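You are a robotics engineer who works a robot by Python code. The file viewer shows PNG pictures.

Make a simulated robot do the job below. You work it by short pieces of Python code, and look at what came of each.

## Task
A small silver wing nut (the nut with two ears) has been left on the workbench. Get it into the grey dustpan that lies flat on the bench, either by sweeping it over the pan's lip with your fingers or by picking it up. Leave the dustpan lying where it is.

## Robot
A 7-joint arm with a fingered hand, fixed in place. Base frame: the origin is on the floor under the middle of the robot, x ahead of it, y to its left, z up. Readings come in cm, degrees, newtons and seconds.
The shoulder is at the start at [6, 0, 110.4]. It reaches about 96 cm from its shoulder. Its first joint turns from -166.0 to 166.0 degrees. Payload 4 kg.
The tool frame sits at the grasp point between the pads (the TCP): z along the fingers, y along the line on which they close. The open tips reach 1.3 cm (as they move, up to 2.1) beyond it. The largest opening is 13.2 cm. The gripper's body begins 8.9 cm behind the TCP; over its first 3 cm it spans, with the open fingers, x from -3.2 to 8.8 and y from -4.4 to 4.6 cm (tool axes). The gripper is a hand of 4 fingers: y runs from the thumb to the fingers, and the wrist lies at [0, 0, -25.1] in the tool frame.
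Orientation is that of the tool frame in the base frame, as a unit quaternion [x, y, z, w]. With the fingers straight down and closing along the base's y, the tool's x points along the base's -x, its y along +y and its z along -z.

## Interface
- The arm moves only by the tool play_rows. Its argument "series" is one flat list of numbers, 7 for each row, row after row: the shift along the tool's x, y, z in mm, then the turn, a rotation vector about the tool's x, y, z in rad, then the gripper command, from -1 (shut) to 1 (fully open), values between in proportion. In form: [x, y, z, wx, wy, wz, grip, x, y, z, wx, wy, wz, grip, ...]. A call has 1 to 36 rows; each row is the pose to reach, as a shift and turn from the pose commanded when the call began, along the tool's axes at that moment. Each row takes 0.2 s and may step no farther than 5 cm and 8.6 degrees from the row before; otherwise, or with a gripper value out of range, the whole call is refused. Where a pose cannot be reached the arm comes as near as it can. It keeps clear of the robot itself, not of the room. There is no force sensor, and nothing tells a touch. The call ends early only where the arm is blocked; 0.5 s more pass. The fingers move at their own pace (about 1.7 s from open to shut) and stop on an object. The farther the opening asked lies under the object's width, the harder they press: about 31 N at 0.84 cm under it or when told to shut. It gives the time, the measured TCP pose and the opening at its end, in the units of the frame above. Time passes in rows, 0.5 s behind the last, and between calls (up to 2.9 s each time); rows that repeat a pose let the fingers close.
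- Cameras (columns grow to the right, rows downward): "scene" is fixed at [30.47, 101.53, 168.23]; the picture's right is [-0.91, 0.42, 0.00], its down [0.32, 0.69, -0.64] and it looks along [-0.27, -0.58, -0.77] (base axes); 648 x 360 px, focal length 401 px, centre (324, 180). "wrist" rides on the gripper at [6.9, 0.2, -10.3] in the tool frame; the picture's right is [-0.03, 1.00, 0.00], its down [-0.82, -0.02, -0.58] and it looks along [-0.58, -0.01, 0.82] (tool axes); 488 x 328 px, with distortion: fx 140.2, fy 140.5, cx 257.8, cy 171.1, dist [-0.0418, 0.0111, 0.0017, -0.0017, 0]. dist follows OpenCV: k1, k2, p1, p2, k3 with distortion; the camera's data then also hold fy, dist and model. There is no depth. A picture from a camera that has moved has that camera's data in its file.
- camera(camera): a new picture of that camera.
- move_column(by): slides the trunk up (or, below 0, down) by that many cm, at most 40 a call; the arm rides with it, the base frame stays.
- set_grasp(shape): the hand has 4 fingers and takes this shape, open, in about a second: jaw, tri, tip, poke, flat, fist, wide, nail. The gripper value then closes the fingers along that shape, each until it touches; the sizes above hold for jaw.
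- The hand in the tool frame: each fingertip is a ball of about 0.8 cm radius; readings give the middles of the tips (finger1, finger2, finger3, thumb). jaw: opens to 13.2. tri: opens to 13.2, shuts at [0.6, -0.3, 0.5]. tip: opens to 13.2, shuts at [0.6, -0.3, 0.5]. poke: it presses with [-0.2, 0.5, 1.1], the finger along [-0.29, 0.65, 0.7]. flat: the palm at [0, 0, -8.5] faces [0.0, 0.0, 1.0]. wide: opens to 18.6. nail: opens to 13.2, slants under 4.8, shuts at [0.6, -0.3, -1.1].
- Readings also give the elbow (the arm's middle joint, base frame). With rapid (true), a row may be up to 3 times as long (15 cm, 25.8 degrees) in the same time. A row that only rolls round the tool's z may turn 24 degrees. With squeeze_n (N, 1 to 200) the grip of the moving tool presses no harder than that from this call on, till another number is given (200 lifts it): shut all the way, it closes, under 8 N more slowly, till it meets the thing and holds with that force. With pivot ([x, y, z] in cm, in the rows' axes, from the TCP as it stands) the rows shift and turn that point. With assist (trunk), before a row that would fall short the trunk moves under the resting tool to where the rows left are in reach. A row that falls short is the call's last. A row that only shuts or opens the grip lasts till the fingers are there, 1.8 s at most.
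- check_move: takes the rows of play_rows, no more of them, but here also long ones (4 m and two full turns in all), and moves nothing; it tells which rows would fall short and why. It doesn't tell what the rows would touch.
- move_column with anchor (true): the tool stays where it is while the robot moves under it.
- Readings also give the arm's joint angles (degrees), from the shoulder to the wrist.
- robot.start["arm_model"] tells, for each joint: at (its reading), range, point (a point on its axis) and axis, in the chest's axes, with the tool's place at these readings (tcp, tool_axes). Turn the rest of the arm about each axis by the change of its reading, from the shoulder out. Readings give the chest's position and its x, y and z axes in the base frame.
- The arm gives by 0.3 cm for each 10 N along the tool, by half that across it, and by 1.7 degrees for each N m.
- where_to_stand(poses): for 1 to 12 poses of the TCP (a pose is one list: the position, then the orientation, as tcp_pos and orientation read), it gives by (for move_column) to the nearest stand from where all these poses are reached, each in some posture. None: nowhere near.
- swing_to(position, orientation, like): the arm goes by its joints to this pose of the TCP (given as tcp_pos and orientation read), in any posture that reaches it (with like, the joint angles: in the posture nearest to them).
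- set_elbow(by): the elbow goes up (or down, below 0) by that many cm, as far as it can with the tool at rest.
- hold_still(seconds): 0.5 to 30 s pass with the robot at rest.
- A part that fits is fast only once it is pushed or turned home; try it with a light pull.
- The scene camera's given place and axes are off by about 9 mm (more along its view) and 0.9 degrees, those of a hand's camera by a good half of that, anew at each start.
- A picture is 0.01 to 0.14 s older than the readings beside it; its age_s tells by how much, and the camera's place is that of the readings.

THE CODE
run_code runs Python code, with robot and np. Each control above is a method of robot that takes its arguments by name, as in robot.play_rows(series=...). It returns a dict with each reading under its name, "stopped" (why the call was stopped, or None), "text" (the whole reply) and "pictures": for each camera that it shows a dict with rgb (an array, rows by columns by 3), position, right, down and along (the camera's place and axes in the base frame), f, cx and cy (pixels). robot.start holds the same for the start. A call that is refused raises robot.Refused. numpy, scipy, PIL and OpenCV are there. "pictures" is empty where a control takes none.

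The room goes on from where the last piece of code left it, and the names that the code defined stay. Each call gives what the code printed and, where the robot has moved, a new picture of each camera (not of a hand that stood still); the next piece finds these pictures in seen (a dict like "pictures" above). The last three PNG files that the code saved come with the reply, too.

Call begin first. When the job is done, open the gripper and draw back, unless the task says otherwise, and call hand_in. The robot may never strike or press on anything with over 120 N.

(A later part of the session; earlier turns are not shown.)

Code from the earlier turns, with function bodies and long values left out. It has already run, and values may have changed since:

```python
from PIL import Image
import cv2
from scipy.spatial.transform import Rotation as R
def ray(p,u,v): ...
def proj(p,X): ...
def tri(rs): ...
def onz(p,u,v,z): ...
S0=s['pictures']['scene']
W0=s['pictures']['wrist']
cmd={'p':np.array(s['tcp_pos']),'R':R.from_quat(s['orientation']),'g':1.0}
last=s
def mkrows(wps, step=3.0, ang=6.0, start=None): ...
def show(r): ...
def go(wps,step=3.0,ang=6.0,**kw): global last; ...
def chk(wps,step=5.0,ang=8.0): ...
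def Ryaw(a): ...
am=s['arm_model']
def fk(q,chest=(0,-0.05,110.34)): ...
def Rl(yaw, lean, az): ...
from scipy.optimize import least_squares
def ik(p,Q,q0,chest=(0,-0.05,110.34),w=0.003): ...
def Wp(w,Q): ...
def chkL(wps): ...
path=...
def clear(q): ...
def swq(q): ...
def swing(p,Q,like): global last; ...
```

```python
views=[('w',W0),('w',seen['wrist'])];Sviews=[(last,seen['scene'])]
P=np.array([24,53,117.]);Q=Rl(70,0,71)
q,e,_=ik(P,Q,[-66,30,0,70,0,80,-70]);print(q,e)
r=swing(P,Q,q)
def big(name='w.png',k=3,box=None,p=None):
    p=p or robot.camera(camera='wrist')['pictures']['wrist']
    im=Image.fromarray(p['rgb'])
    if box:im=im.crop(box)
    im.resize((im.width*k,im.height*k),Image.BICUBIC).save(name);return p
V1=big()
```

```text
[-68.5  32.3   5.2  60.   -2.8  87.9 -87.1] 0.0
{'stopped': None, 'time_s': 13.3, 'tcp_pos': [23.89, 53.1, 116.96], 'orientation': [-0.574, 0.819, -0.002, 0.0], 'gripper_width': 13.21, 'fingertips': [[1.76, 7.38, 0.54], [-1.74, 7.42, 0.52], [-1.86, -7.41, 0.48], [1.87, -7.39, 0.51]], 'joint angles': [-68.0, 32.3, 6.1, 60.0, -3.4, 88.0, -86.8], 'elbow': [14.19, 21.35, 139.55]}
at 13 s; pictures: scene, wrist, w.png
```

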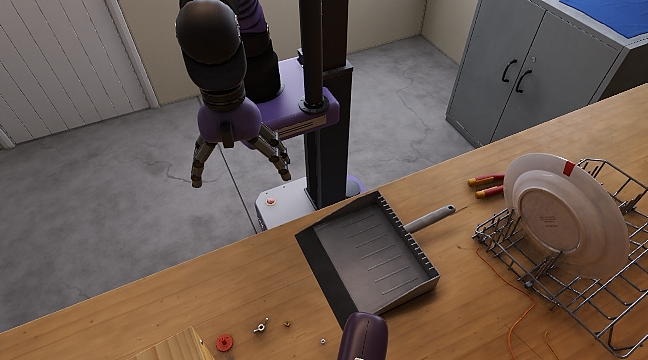

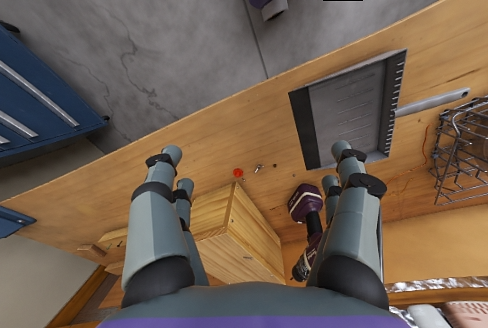

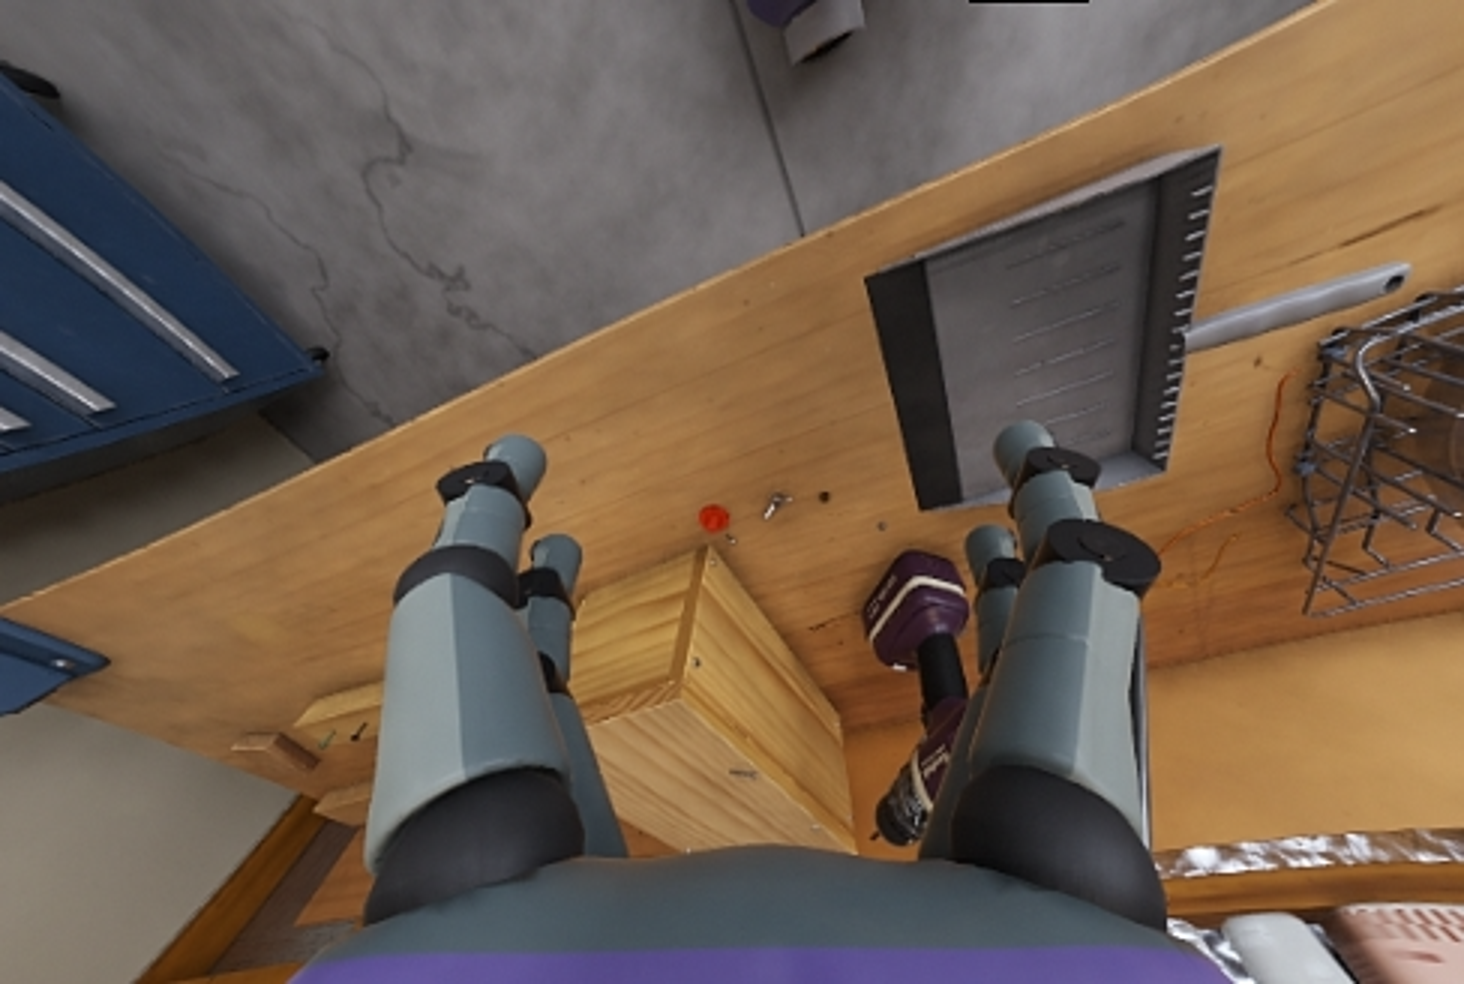

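```python
W1=views[1][1]
print('crate top',tri([ray(S0,575/3,982/3),ray(V1,682/3,688/3),ray(W1,426,93)]))
print('crate bottom',onz(V1,708/3,545/3,88.5),onz(V1,840/3,730/3,88.5))
print('gear',tri([ray(S0,224.5,343),ray(V1,714/3,518/3),ray(W1,427,78)]))
print('nut',tri([ray(S0,261.3,327.3),ray(V1,777/3,502/3),ray(W1,460.5,37)]))
print('brass',tri([ray(S0,287.2,323.5),ray(V1,825/3,497/3)]))
print('pan corner',tri([ray(S0,886/3,706/3),ray(V1,864/3,277/3),ray(W0,951/3,579/3)]))
print('pan far corner',onz(V1,920/3,511/3,88.5))
print('drill base',onz(V1,915/3,552/3,88.5),onz(V1,868/3,600/3,88.5),onz(V1,960/3,565/3,88.5))
print('drill top',tri([ray(S0,1095/3,945/3),ray(W0,1455/3,800/3)]))
for z in (105,110,115):print(onz(S0,1095/3,938/3,z))
```

```text
crate top (array([ 40.07118331,  69.54984183, 101.42565079]), [np.float64(0.827781645348332), np.float64(6.862062337658998), np.float64(7.103460394845876)])
crate bottom [40.13197192 73.33007949 88.5       ] [ 37.24791037 120.17341771  88.5       ]
gear (array([37.32437766, 70.02934645, 88.79868955]), [np.float64(0.23672667683627785), np.float64(0.3367923952933172), np.float64(0.12410421693308446)])
nut (array([30.02359482, 70.34393427, 89.0204465 ]), [np.float64(0.33246729641609374), np.float64(0.1796709889543515), np.float64(0.17620364660069948)])
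brass (array([24.95172268, 71.70767496, 88.79455222]), [np.float64(0.19131032381159582), np.float64(0.1913103238115908)])
pan corner (array([15.9007822 , 52.7355628 , 88.85747084]), [np.float64(0.7135651400404132), np.float64(0.1792068579628494), np.float64(0.652488701532532)])
pan far corner [15.73011261 77.51142972 88.5       ]
drill base [17.35066594 83.33489742 88.5       ] [24.65500092 89.35492903 88.5       ] [12.46655586 87.49624914 88.5       ]
drill top (array([ 16.71383926,  84.7591582 , 114.75867968]), [np.float64(0.12811109587359482), np.float64(0.1281110958735965)])
[ 13.89634613  81.44956258 105.        ]
[ 15.20693081  83.03745104 110.        ]
[ 16.51751549  84.6253395  115.        ]
at 13 s; pictures: none, as the robot has not moved
```

```python
print('crate top',tri([ray(S0,575/3,982/3),ray(V1,682/3,688/3)]))
r=robot.set_grasp(shape='nail');show(r);last=r
ims=[];nailv=[]
for g in (0,-0.4,-0.6,-0.8,-1.0):
    r=go([(None,None,g,2)])
    p=robot.camera(camera='wrist')['pictures']['wrist'];nailv.append((r,p))
    ims.append(cv2.resize(p['rgb'][90:260,150:370],None,fx=3,fy=3,interpolation=cv2.INTER_CUBIC))
ims.append(ims[0]*0)
Image.fromarray(np.vstack([np.hstack(ims[:3]),np.hstack(ims[3:])])).save('n.png')
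```

```text
crate top (array([ 39.56308052,  73.09504924, 107.33894375]), [np.float64(0.11276438457328596), np.float64(0.11276438457328827)])
{'stopped': None, 'time_s': 14.2, 'tcp_pos': [24.06, 52.97, 116.78], 'orientation': [-0.573, 0.819, -0.001, 0.0], 'gripper_width': 13.21, 'fingertips': [[1.76, 7.38, 0.54], [-1.74, 7.42, 0.52], [-1.86, -7.41, 0.48], [1.87, -7.39, 0.51]], 'joint angles': [-68.0, 32.2, 6.1, 60.1, -3.3, 87.9, -86.7], 'elbow': [14.3, 21.08, 139.57]}
{'stopped': None, 'time_s': 16.1, 'tcp_pos': [24.06, 52.97, 116.78], 'orientation': [-0.573, 0.819, -0.001, 0.0], 'gripper_width': 6.66, 'fingertips': [[1.79, 3.81, 0.11], [-1.81, 3.81, 0.07], [-1.71, -3.75, 0.2], [1.79, -3.96, 0.26]], 'joint angles': [-68.0, 32.2, 6.1, 60.1, -3.4, 87.9, -86.7], 'elbow': [14.3, 21.08, 139.57]}
err [ 0.06 -0.03 -0.22] [0.09 0.07 0.04]
{'stopped': None, 'time_s': 17.6, 'tcp_pos': [24.06, 52.97, 116.78], 'orientation': [-0.573, 0.819, -0.001, 0.0], 'gripper_width': 3.57, 'fingertips': [[1.81, 2.57, -1.11], [-1.85, 2.59, -1.12], [-1.75, -2.42, -1.13], [1.81, -2.79, -1.06]], 'joint angles': [-68.0, 32.2, 6.1, 60.1, -3.4, 87.9, -86.7], 'elbow': [14.3, 21.08, 139.57]}
err [ 0.06 -0.03 -0.22] [0.09 0.07 0.04]
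{'stopped': None, 'time_s': 18.9, 'tcp_pos': [24.06, 52.97, 116.78], 'orientation': [-0.573, 0.819, -0.001, 0.0], 'gripper_width': 2.37, 'fingertips': [[1.86, 2.13, -1.13], [-1.84, 2.09, -1.09], [-1.76, -2.01, -1.11], [1.77, -2.12, -1.07]], 'joint angles': [-68.0, 32.2, 6.1, 60.1, -3.4, 87.9, -86.7], 'elbow': [14.3, 21.08, 139.57]}
err [ 0.06 -0.03 -0.22] [0.09 0.07 0.04]
{'stopped': None, 'time_s': 20.1, 'tcp_pos': [24.06, 52.97, 116.78], 'orientation': [-0.573, 0.819, -0.001, 0.0], 'gripper_width': 1.14, 'fingertips': [[1.78, 1.31, -1.23], [-1.8, 1.25, -1.25], [-1.79, -1.31, -1.2], [1.76, -1.39, -1.07]], 'joint angles': [-68.0, 32.2, 6.1, 60.1, -3.4, 87.9, -86.7], 'elbow': [14.3, 21.08, 139.57]}
err [ 0.06 -0.03 -0.22] [0.09 0.07 0.04]
{'stopped': None, 'time_s': 21.2, 'tcp_pos': [24.06, 52.97, 116.78], 'orientation': [-0.573, 0.819, -0.001, 0.0], 'gripper_width': 0.0, 'fingertips': [[1.77, 0.55, -1.2], [-1.84, 0.59, -1.21], [-1.86, -0.47, -1.17], [1.8, -0.53, -1.18]], 'joint angles': [-68.0, 32.2, 6.1, 60.1, -3.4, 87.9, -86.7], 'elbow': [14.3, 21.08, 139.57]}
err [ 0.06 -0.03 -0.22] [0.09 0.07 0.04]
at 21 s; pictures: scene, wrist, n.png
```

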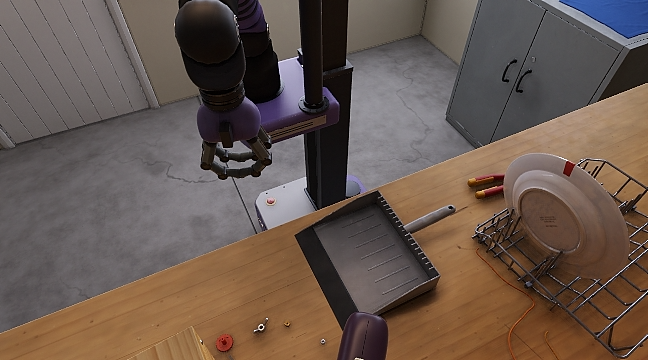

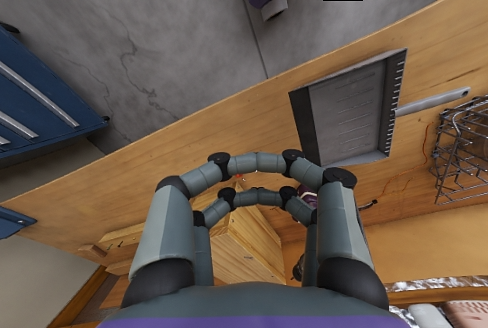

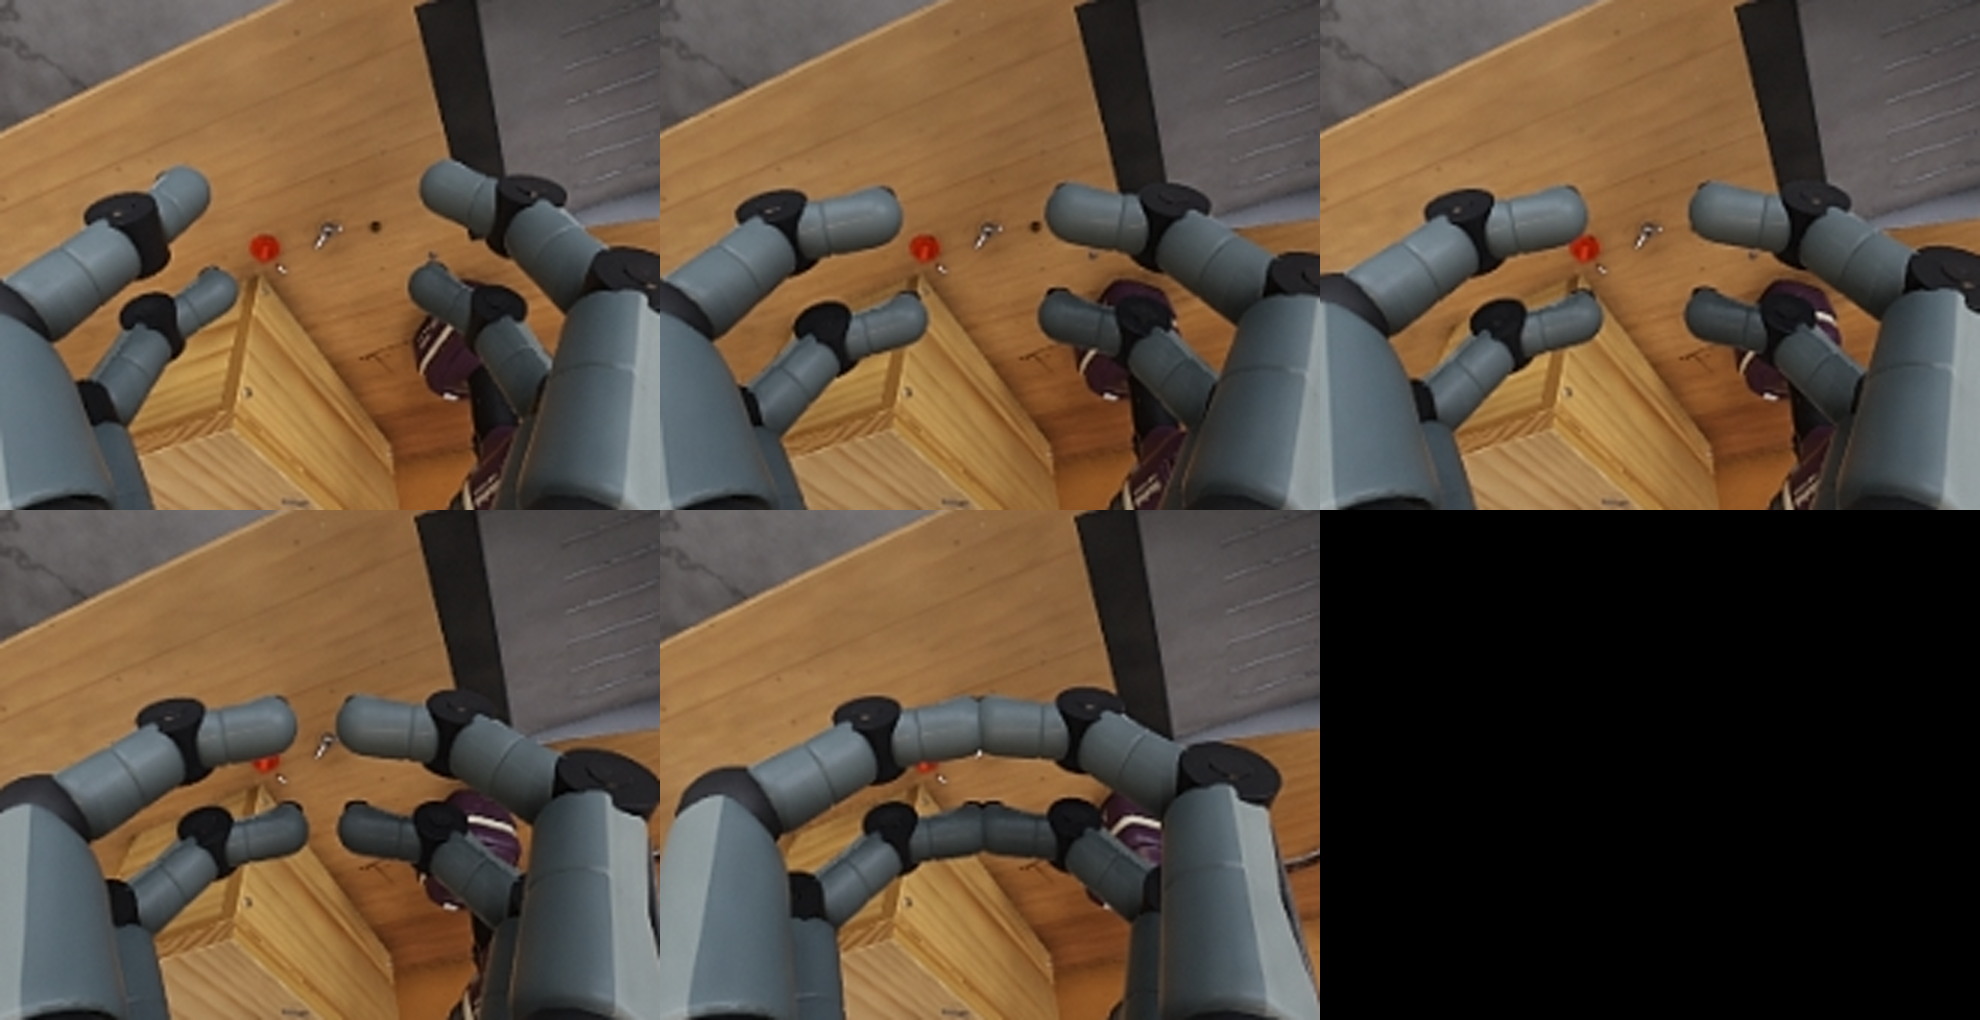

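```python
r=robot.move_column(by=3);show(r);last=r;print(r['chest position'],r['trunk travel left (down, up)'])
cmd['p']=cmd['p']+[0,0,3]
w=[([25,60,104],Rl(55,5,55),0.2)]
chk(w)
r=go(w)
V2=big('w2.png',6,(150,70,370,240));R2=r
```

```text
{'stopped': None, 'time_s': 22.2, 'tcp_pos': [23.91, 53.01, 119.88], 'orientation': [-0.573, 0.819, -0.001, 0.0], 'gripper_width': 0.0, 'fingertips': [[1.77, 0.55, -1.2], [-1.84, 0.59, -1.21], [-1.86, -0.47, -1.17], [1.8, -0.53, -1.18]], 'joint angles': [-68.0, 32.3, 6.0, 59.8, -3.3, 88.1, -86.8], 'elbow': [13.92, 21.32, 142.48]}
[0.0, 0.1, 113.21] [-57.9, 1.1]
every row is in reach
fingertips at the last pose, as now bent (base frame): [[23.5, 58.7, 105.0], [25.6, 61.7, 105.4], [26.4, 61.1, 105.4], [24.3, 58.2, 105.0]]
{'stopped': None, 'time_s': 24.0, 'tcp_pos': [25.12, 60.07, 103.97], 'orientation': [-0.462, 0.886, 0.022, 0.04], 'gripper_width': 7.91, 'fingertips': [[1.88, 4.78, 0.48], [-1.82, 4.66, 0.53], [-1.75, -4.71, 0.4], [1.78, -4.81, 0.61]], 'joint angles': [-71.1, 44.5, 3.5, 66.0, -4.4, 64.7, -69.8], 'elbow': [15.24, 27.23, 136.61]}
err [ 0.12  0.07 -0.03] [-0.12 -0.23 -0.07]
at 24 s; pictures: scene, wrist, w2.png
```

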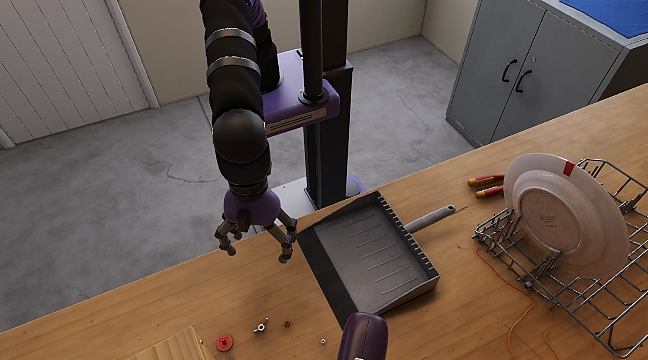

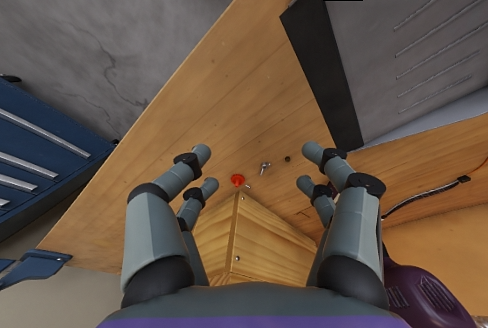

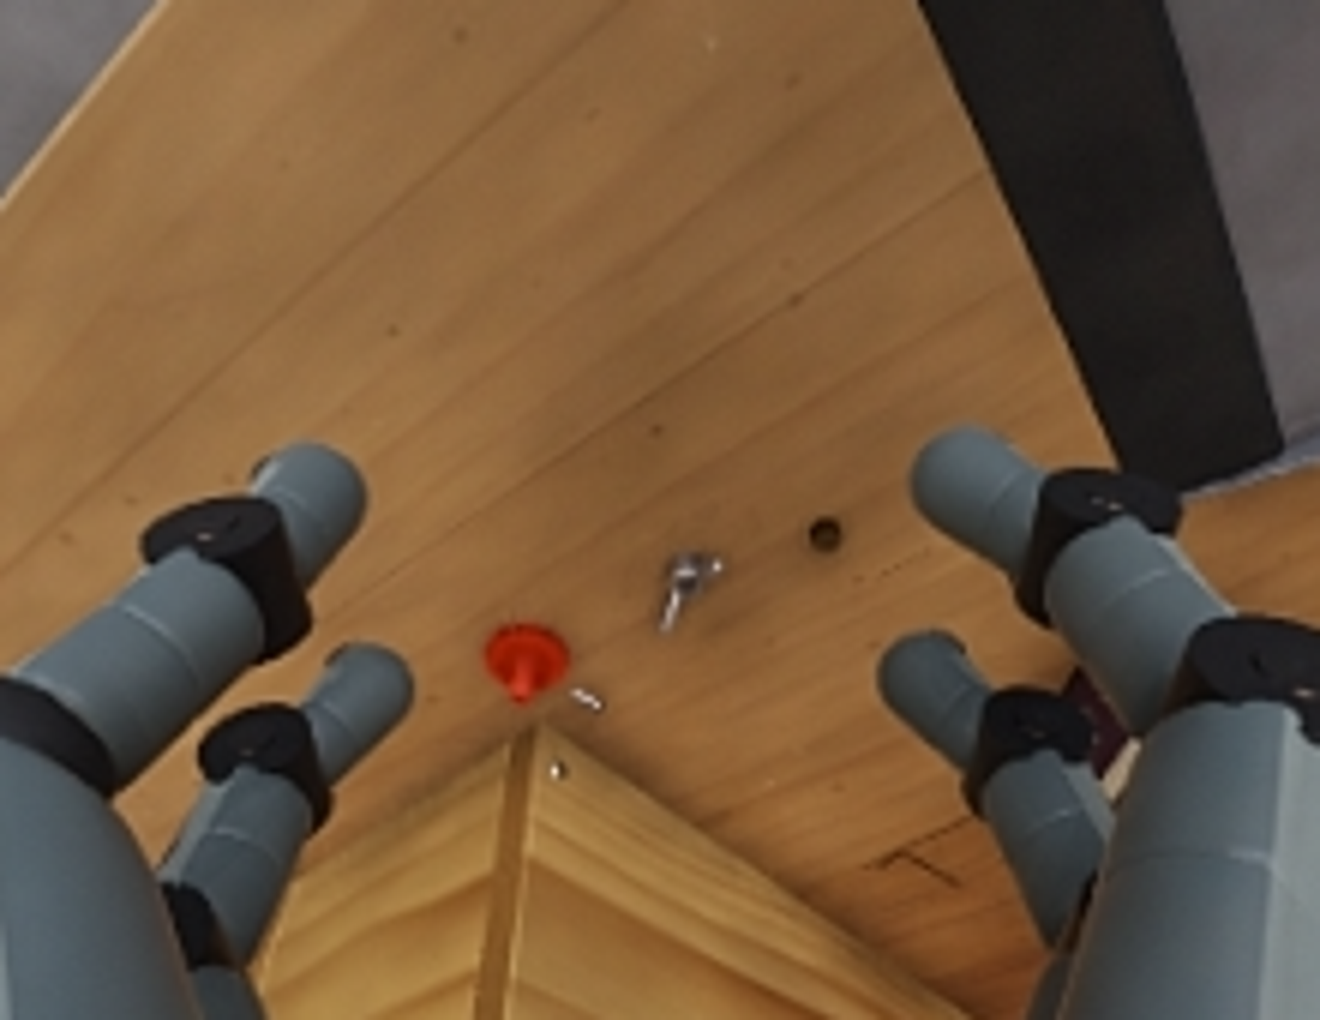

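```python
r=go([([28,66,98],Rl(45,14,45),0.2)]);R3=r
V3=big('w3.png',6,(150,70,370,240))
r=go([([26,63,94],Rl(70,8,70),0.2)]);R4=r
V4=big('w4.png',6,(150,70,370,240))
def tcp_for(pt,Q,off=(1.8,0,-1.15)):return np.array(pt,float)-Q.apply(off)
for yaw,L in ((30,22),(30,25),(30,28),(35,22),(35,25),(40,20),(40,22),(40,24),(45,18),(45,20)):
    Q=Rl(yaw,L,yaw)
    print(yaw,L,chkL([(tcp_for([29.8,70.3,94],Q),Q),(tcp_for([29.8,70.3,89],Q),Q)]),ik(tcp_for([29.8,70.3,89],Q),Q,[-70,60,0,50,0,60,-40],last['chest position'])[0])
```

```text
{'stopped': None, 'time_s': 25.2, 'tcp_pos': [27.96, 66.02, 97.9], 'orientation': [-0.381, 0.917, 0.047, 0.111], 'gripper_width': 7.91, 'fingertips': [[1.88, 4.78, 0.48], [-1.82, 4.66, 0.53], [-1.75, -4.71, 0.4], [1.78, -4.81, 0.61]], 'joint angles': [-75.2, 54.5, -2.8, 58.4, -5.1, 54.9, -58.7], 'elbow': [14.34, 30.75, 131.64]}
err [-0.04  0.02 -0.1 ] [-0.12  0.16 -0.11]
{'stopped': None, 'time_s': 27.1, 'tcp_pos': [25.88, 62.83, 93.93], 'orientation': [-0.572, 0.817, 0.039, 0.057], 'gripper_width': 7.91, 'fingertips': [[1.88, 4.78, 0.48], [-1.82, 4.66, 0.53], [-1.75, -4.71, 0.4], [1.78, -4.81, 0.61]], 'joint angles': [-69.1, 54.1, 6.7, 66.1, -7.4, 52.3, -83.2], 'elbow': [16.99, 30.03, 132.05]}
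err [-0.12 -0.17 -0.07] [0.09 0.08 0.  ]
30 22 every row is in reach [-77.7  74.3  -8.2  36.2  -9.6  54.7 -39. ]
30 25 every row is in reach [-79.4  72.1 -10.3  42.  -11.1  49.6 -36.3]
30 28 every row is in reach [-81.4  70.5 -12.7  46.6 -12.5  45.1 -33.5]
35 22 every row is in reach [-77.   72.7  -6.7  39.4 -10.   51.6 -44. ]
35 25 every row is in reach [-78.6  70.5  -8.7  45.  -11.5  46.3 -41.3]
40 20 every row is in reach [-75.3  73.4  -4.   37.4  -9.2  53.  -50.8]
40 22 every row is in reach [-76.1  71.5  -4.9  41.9 -10.4  49.  -49.1]
40 24 every row is in reach [-77.1  70.   -6.1  45.8 -11.4  45.2 -47.3]
45 18 every row is in reach [-73.8  74.7  -1.7  34.1  -8.3  55.6 -57.6]
45 20 every row is in reach [-74.4  72.4  -2.2  39.5  -9.6  50.9 -56. ]
at 27 s; pictures: scene, wrist, w3.png, w4.png
```

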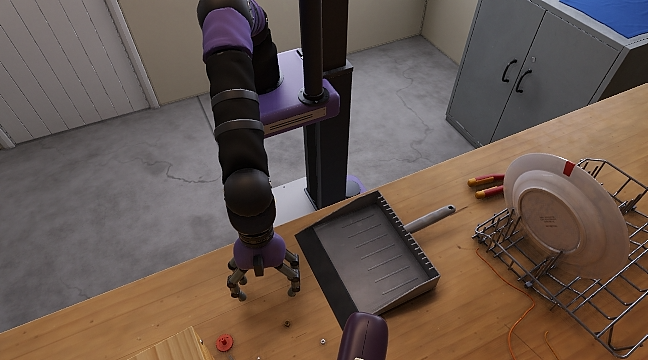

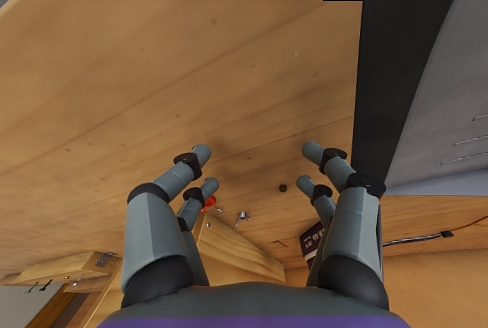

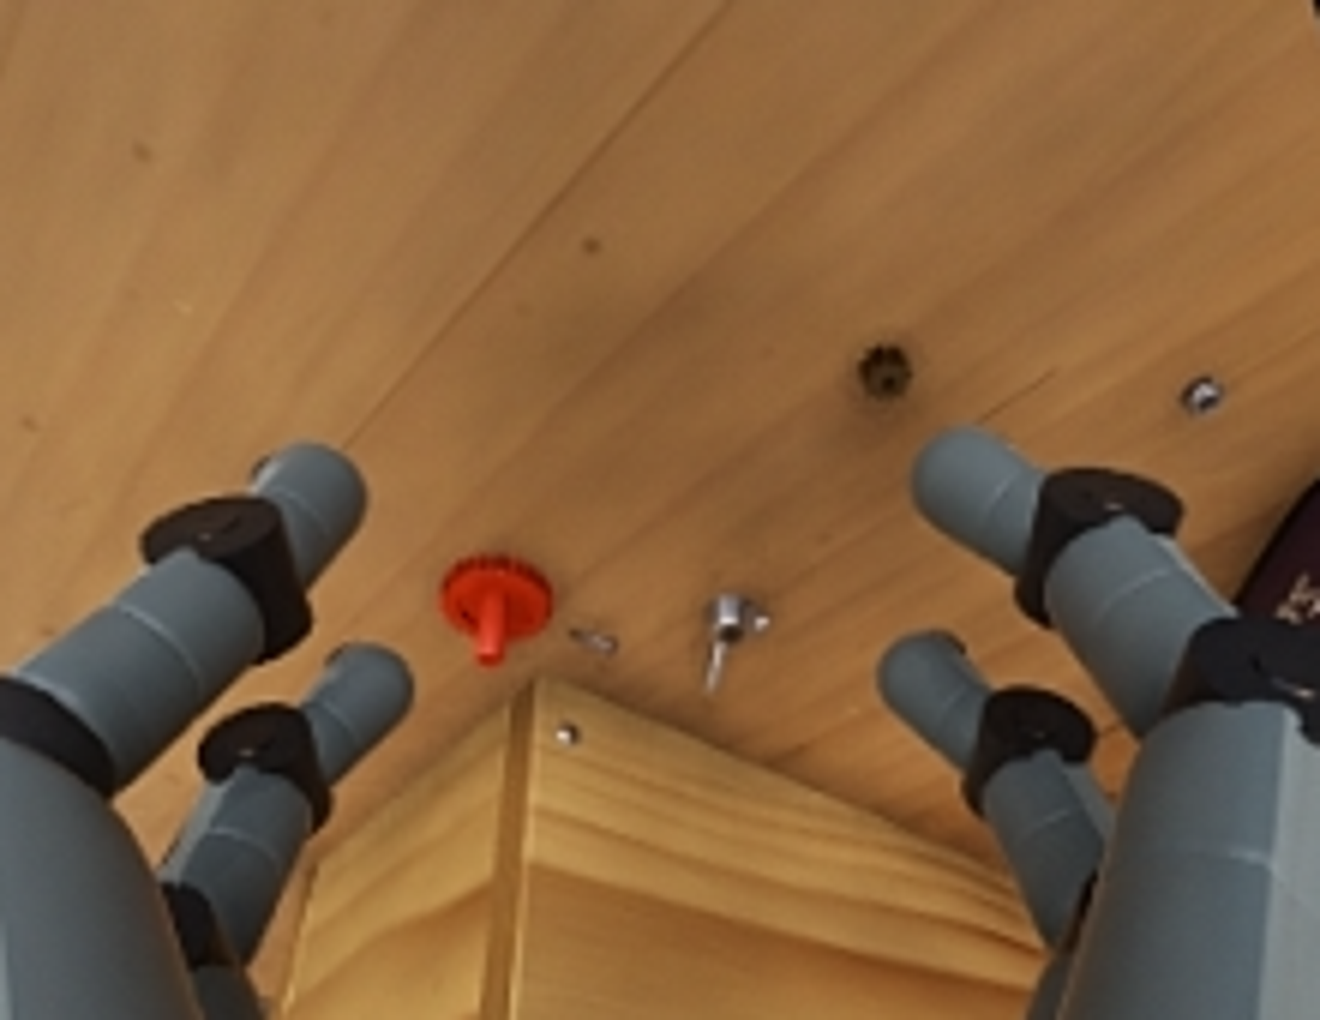

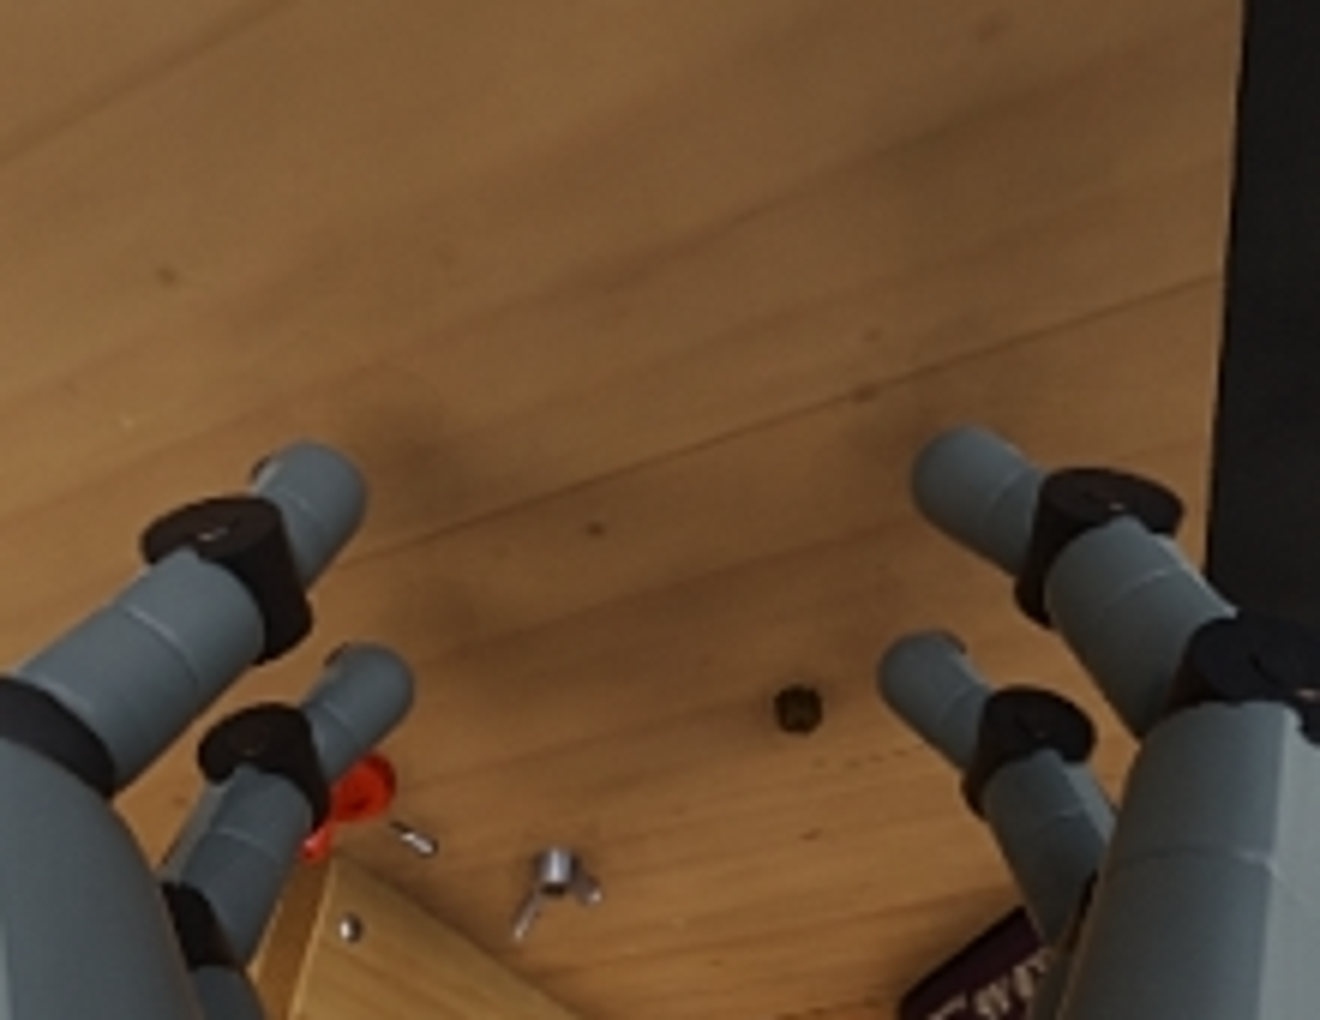

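```python
def c6(u,v):return (150+(u+.5)/6-.5,70+(v+.5)/6-.5)
def c3(u,v):return ((u+.5)/3-.5,(v+.5)/3-.5)
def s8(u,v):return (190+(u+.5)/8-.5,280+(v+.5)/8-.5)
VV={'1':V1,'2':V2,'3':V3,'4':V4,'S':S0}
obs={'A':{'2':c6(657,430),'3':c6(590,245),'4':c6(596,528),'S':s8(595,166)},
'B':{'2':c6(795,299),'4':c6(860,396),'S':s8(783,45)},
'C':{'2':c6(393,330),'3':c6(142,151),'4':c6(166,276)},
'brass':{'1':c3(825,497),'2':c6(824,534),'3':c6(885,372),'4':c6(798,710),'S':s8(778,350)},
'geartop':{'2':c6(520,695),'3':c6(488,656),'4':c6(315,850),'S':s8(260,473)},
'nail':{'1':c3(713,563),'2':c6(558,768),'3':c6(567,734),'4':c6(350,928)},
'small':{'1':c3(882,526),'3':c6(1202,395),'S':s8(1064,492)},
'hubtop':{'2':c6(688,582),'3':c6(729,632),'4':c6(555,886),'S':s8(571,378)},
'w1':{'2':c6(667,628),'3':c6(711,686),'4':c6(518,935),'S':s8(519,406)},
'w2':{'2':c6(716,567),'3':c6(762,622),'4':c6(594,895),'S':s8(616,312)},
}
for k,o in obs.items():
    X,e=tri([ray(VV[v],*uv) for v,uv in o.items() if v!='S']);print(k,X.round(2),np.round(e,2), onz(S0,*o['S'],X[2]).round(2) if 'S' in o else '')
Qt=R.from_quat(R4['orientation'])
for t,uv in zip(R4['fingertips'],[(968,482),(922,677),(368,688),(310,497)]):
    print(proj(V4,np.array(R4['tcp_pos'])+Qt.apply(t)).round(1),np.round(c6(*uv),1))
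```

```text
A [27.31 63.92 90.44] [0.04 0.03 0.06] [27.43 65.98 90.44]
B [21.94 62.93 90.48] [0.07 0.07] [21.91 64.94 90.48]
C [31.49 57.   90.32] [0.08 0.03 0.11] 
brass [25.02 70.29 90.64] [0.02 0.05 0.01 0.03] [24.95 72.36 90.64]
geartop [36.65 68.58 92.63] [0.13 0.06 0.19] [37.   70.75 92.63]
nail [39.03 73.2  91.96] [0.09 0.09 0.09 0.11] 
small [20.33 76.62 90.01] [0. 0.] [19.96 78.16 90.01]
hubtop [27.66 65.86 97.23] [0.97 1.6  0.87] [29.8  73.5  97.23]
w1 [28.79 66.68 97.37] [0.9  1.51 0.77] [31.04 73.66 97.37]
w2 [26.72 65.46 97.79] [0.99 1.62 0.97] [28.42 72.75 97.79]
[313.  145.1] [310.9 149.9]
[304.2 179.5] [303.2 182.4]
[209.  181.9] [210.9 184.2]
[199.3 148.3] [201.2 152.4]
at 27 s; pictures: none, as the robot has not moved
```

```python
for v in '234':
    print(v,[onz(VV[v],*obs[k][v],z).round(2) for k,z in (('hubtop',91.2),('w1',92),('w2',92))])
print('V1',onz(V1,*c3(777,502),91))
S=robot.camera(camera='scene')['pictures']['scene']
Image.fromarray(S['rgb']).crop((170,240,400,360)).resize((1610,840),Image.BICUBIC).save('s.png')
V5=big('w5.png',3)
```

```text
2 [array([29.64, 68.86, 91.2 ]), array([31.03, 69.54, 92.  ]), array([28.23, 68.34, 92.  ])]
3 [array([32.83, 73.83, 91.2 ]), array([34.23, 74.51, 92.  ]), array([31.34, 73.39, 92.  ])]
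4 [array([33.18, 74.52, 91.2 ]), array([34.68, 75.34, 92.  ]), array([31.72, 74.03, 92.  ])]
V1 [29.77049817 68.87564833 91.        ]
at 27 s; pictures: s.png, w5.png
```

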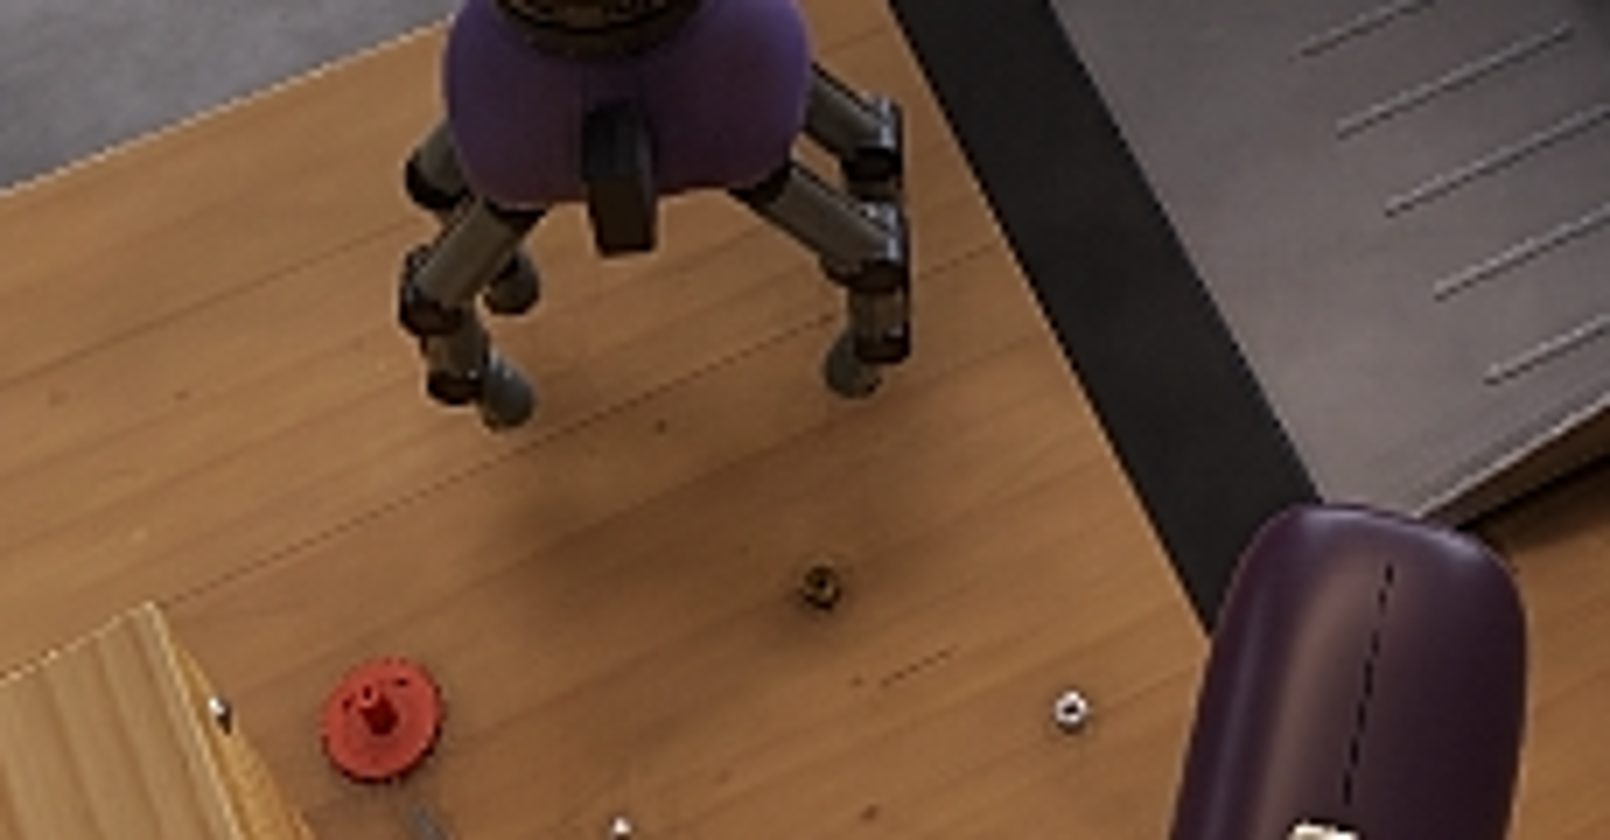

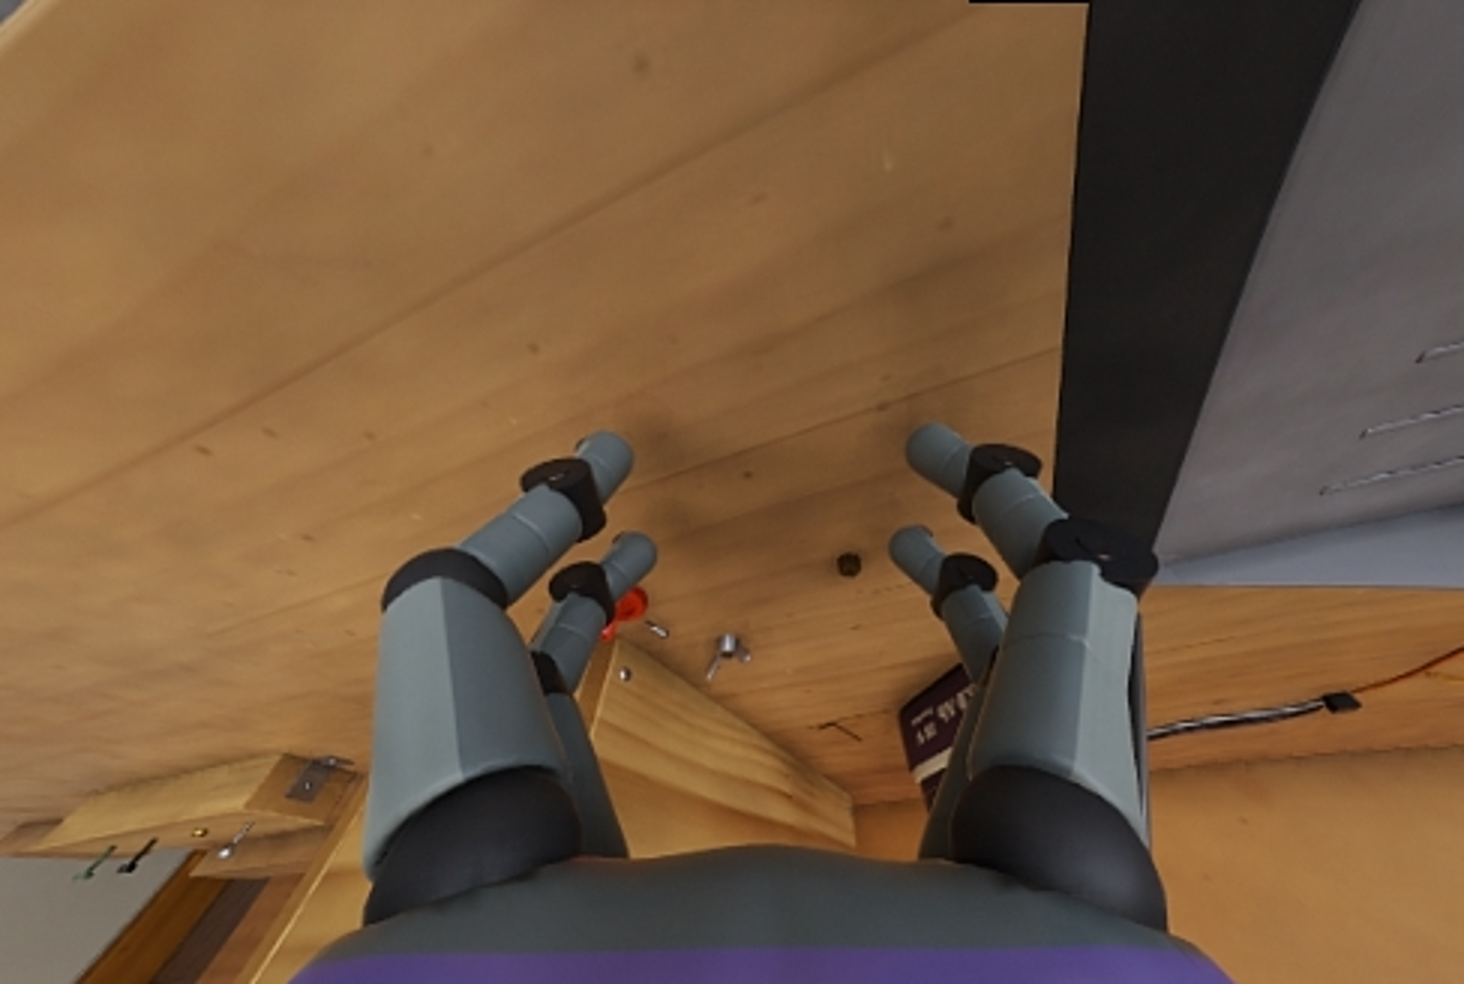

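```python
RR={'1':None,'2':R2,'3':R3,'4':R4}
def adj(p,x):
    # x: camera-frame shift (cm) and turn (rad)
    M=np.array([p['right'],p['down'],p['along']]).T
    M2=M@R.from_rotvec(x[3:]).as_matrix()
    q=dict(p);q['position']=p['position']+M@x[:3];q['right'],q['down'],q['along']=M2.T
    return q
names=['A','B','C','brass','geartop','nail','small']
tipobs=[(np.array(R4['tcp_pos'])+Qt.apply(t),c6(*uv)) for t,uv in zip(R4['fingertips'],[(968,482),(922,677),(368,688),(310,497)])]
def res(x):
    w,sx=x[:6],x[6:12];X=x[12:].reshape(-1,3);out=[]
    for k,P in zip(names,X):
        for v,uv in obs[k].items():
            out+=list((proj(adj(VV[v],sx if v=='S' else w),P)-uv)/0.5)
    for P,uv in tipobs:out+=list((proj(adj(V4,w),P)-uv)/0.8)
    out+=list(w[:3]/0.4)+list(w[3:]/0.007)+list(sx[:3]/0.9)+list(sx[3:]/0.012)
    out+=[(X[0,2]-X[1,2])/0.02,(X[0,2]-X[2,2])/0.02]
    return np.array(out)
X0=np.array([tri([ray(VV[v],*uv) for v,uv in obs[k].items()])[0] for k in names])
sol=least_squares(res,np.r_[np.zeros(12),X0.ravel()],loss='soft_l1')
wc,sc=sol.x[:6],sol.x[6:12]
print(wc[:3].round(2),np.degrees(wc[3:]).round(2),sc[:3].round(2),np.degrees(sc[3:]).round(2),np.abs(sol.fun).max(),sol.fun.std())
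for k,P in zip(names,sol.x[12:].reshape(-1,3)):print(k,P.round(2))
for k in ('hubtop','w1','w2'):
    print(k,'old',tri([ray(adj(V2,wc),*obs[k]['2']),ray(adj(S0,sc),*obs[k]['S'])]),'new',tri([ray(adj(VV[v],wc),*obs[k][v]) for v in '34']))
r=go([([26,62,101],Rl(70,8,70),0.2)])
ims=[];shp={}
for sh in ('jaw','tip'):
    r=robot.set_grasp(shape=sh)
    for g in (-0.55,-0.85):
        r=go([(None,None,g,2)])
        p=robot.camera(camera='wrist')['pictures']['wrist'];S=robot.camera(camera='scene')['pictures']['scene'];shp[sh,g]=(r,p,S)
        ims.append(np.hstack([cv2.resize(p['rgb'][110:310,110:410],None,fx=3,fy=3,interpolation=cv2.INTER_CUBIC),cv2.resize(S['rgb'][190:290,225:290],None,fx=6,fy=6,interpolation=cv2.INTER_CUBIC)]))
Image.fromarray(np.vstack([np.hstack(ims[:2]),np.hstack(ims[2:])])).save('n.png')
```

```text
[-0.04 -0.33 -0.32] [-0.12  0.27  0.  ] [-0.39 -0.31  1.73] [ 0.59 -0.11  0.51] 1.9200494142564608 0.5834849017986596
A [27.16 63.78 90.09]
B [21.73 62.81 90.09]
C [31.36 56.71 90.1 ]
brass [24.78 70.24 90.36]
geartop [36.72 68.58 92.32]
nail [38.76 72.95 91.95]
small [19.96 76.19 90.19]
hubtop old (array([29.53003136, 68.91461557, 90.77733962]), [np.float64(0.002763479500890717), np.float64(0.002763479500894022)]) new (array([32.21158337, 73.05016324, 91.82896821]), [np.float64(0.18069219964741548), np.float64(0.18069219964743535)])
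w1 old (array([30.85016165, 69.44850895, 91.81585557]), [np.float64(0.01590397803790715), np.float64(0.015903978037910983)]) new (array([33.49100021, 73.61369198, 92.69136872]), [np.float64(0.19509542602451635), np.float64(0.19509542602449687)])
w2 old (array([28.03363964, 68.27266835, 91.74856382]), [np.float64(0.008869757734588054), np.float64(0.008869757734586375)]) new (array([30.88823461, 72.74309797, 92.48444752]), [np.float64(0.2096441865170958), np.float64(0.20964418651711686)])
{'stopped': None, 'time_s': 28.2, 'tcp_pos': [26.09, 61.96, 100.94], 'orientation': [-0.57, 0.819, 0.041, 0.057], 'gripper_width': 7.91, 'fingertips': [[1.88, 4.78, 0.48], [-1.82, 4.66, 0.53], [-1.75, -4.71, 0.4], [1.78, -4.81, 0.61]], 'joint angles': [-68.1, 47.7, 7.8, 66.0, -7.3, 58.8, -83.5], 'elbow': [16.45, 27.95, 135.54]}
err [ 0.09 -0.04 -0.06] [-0.08 -0.05  0.33]
{'stopped': None, 'time_s': 31.6, 'tcp_pos': [26.1, 61.95, 100.94], 'orientation': [-0.57, 0.819, 0.04, 0.057], 'gripper_width': 3.0, 'fingertips': [[1.76, 2.17, 0.56], [-1.82, 2.19, 0.45], [-1.69, -2.14, 0.49], [1.76, -2.29, 0.58]], 'joint angles': [-68.1, 47.8, 7.8, 65.9, -7.3, 58.9, -83.5], 'elbow': [16.45, 27.95, 135.54]}
err [ 0.1  -0.05 -0.06] [0.01 0.02 0.33]
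{'stopped': None, 'time_s': 32.7, 'tcp_pos': [26.1, 61.95, 100.95], 'orientation': [-0.57, 0.819, 0.04, 0.057], 'gripper_width': 0.98, 'fingertips': [[1.8, 1.27, 0.54], [-1.77, 1.21, 0.51], [-1.81, -1.18, 0.53], [1.82, -1.35, 0.4]], 'joint angles': [-68.1, 47.8, 7.8, 65.9, -7.3, 58.9, -83.5], 'elbow': [16.45, 27.95, 135.54]}
err [ 0.1  -0.05 -0.05] [0.01 0.02 0.33]
{'stopped': None, 'time_s': 36.4, 'tcp_pos': [26.1, 61.95, 100.95], 'orientation': [-0.57, 0.819, 0.04, 0.057], 'gripper_width': 3.0, 'fingertips': [[1.81, 2.23, 0.49], [-1.77, 2.24, 0.56], [-1.84, -2.22, 0.58], [1.78, -2.26, 0.5]], 'joint angles': [-68.1, 47.8, 7.8, 65.9, -7.3, 58.9, -83.5], 'elbow': [16.45, 27.95, 135.54]}
err [ 0.1  -0.05 -0.05] [0.01 0.02 0.33]
{'stopped': None, 'time_s': 37.7, 'tcp_pos': [26.1, 61.95, 100.95], 'orientation': [-0.57, 0.819, 0.04, 0.057], 'gripper_width': 0.82, 'fingertips': [[1.77, 0.93, 0.31], [-1.82, 0.93, 0.42], [-1.79, -0.89, 0.37], [1.85, -0.99, 0.45]], 'joint angles': [-68.1, 47.8, 7.8, 65.9, -7.3, 58.9, -83.5], 'elbow': [16.45, 27.95, 135.54]}
err [ 0.1  -0.05 -0.05] [0.01 0.02 0.33]
at 38 s; pictures: scene, wrist
```

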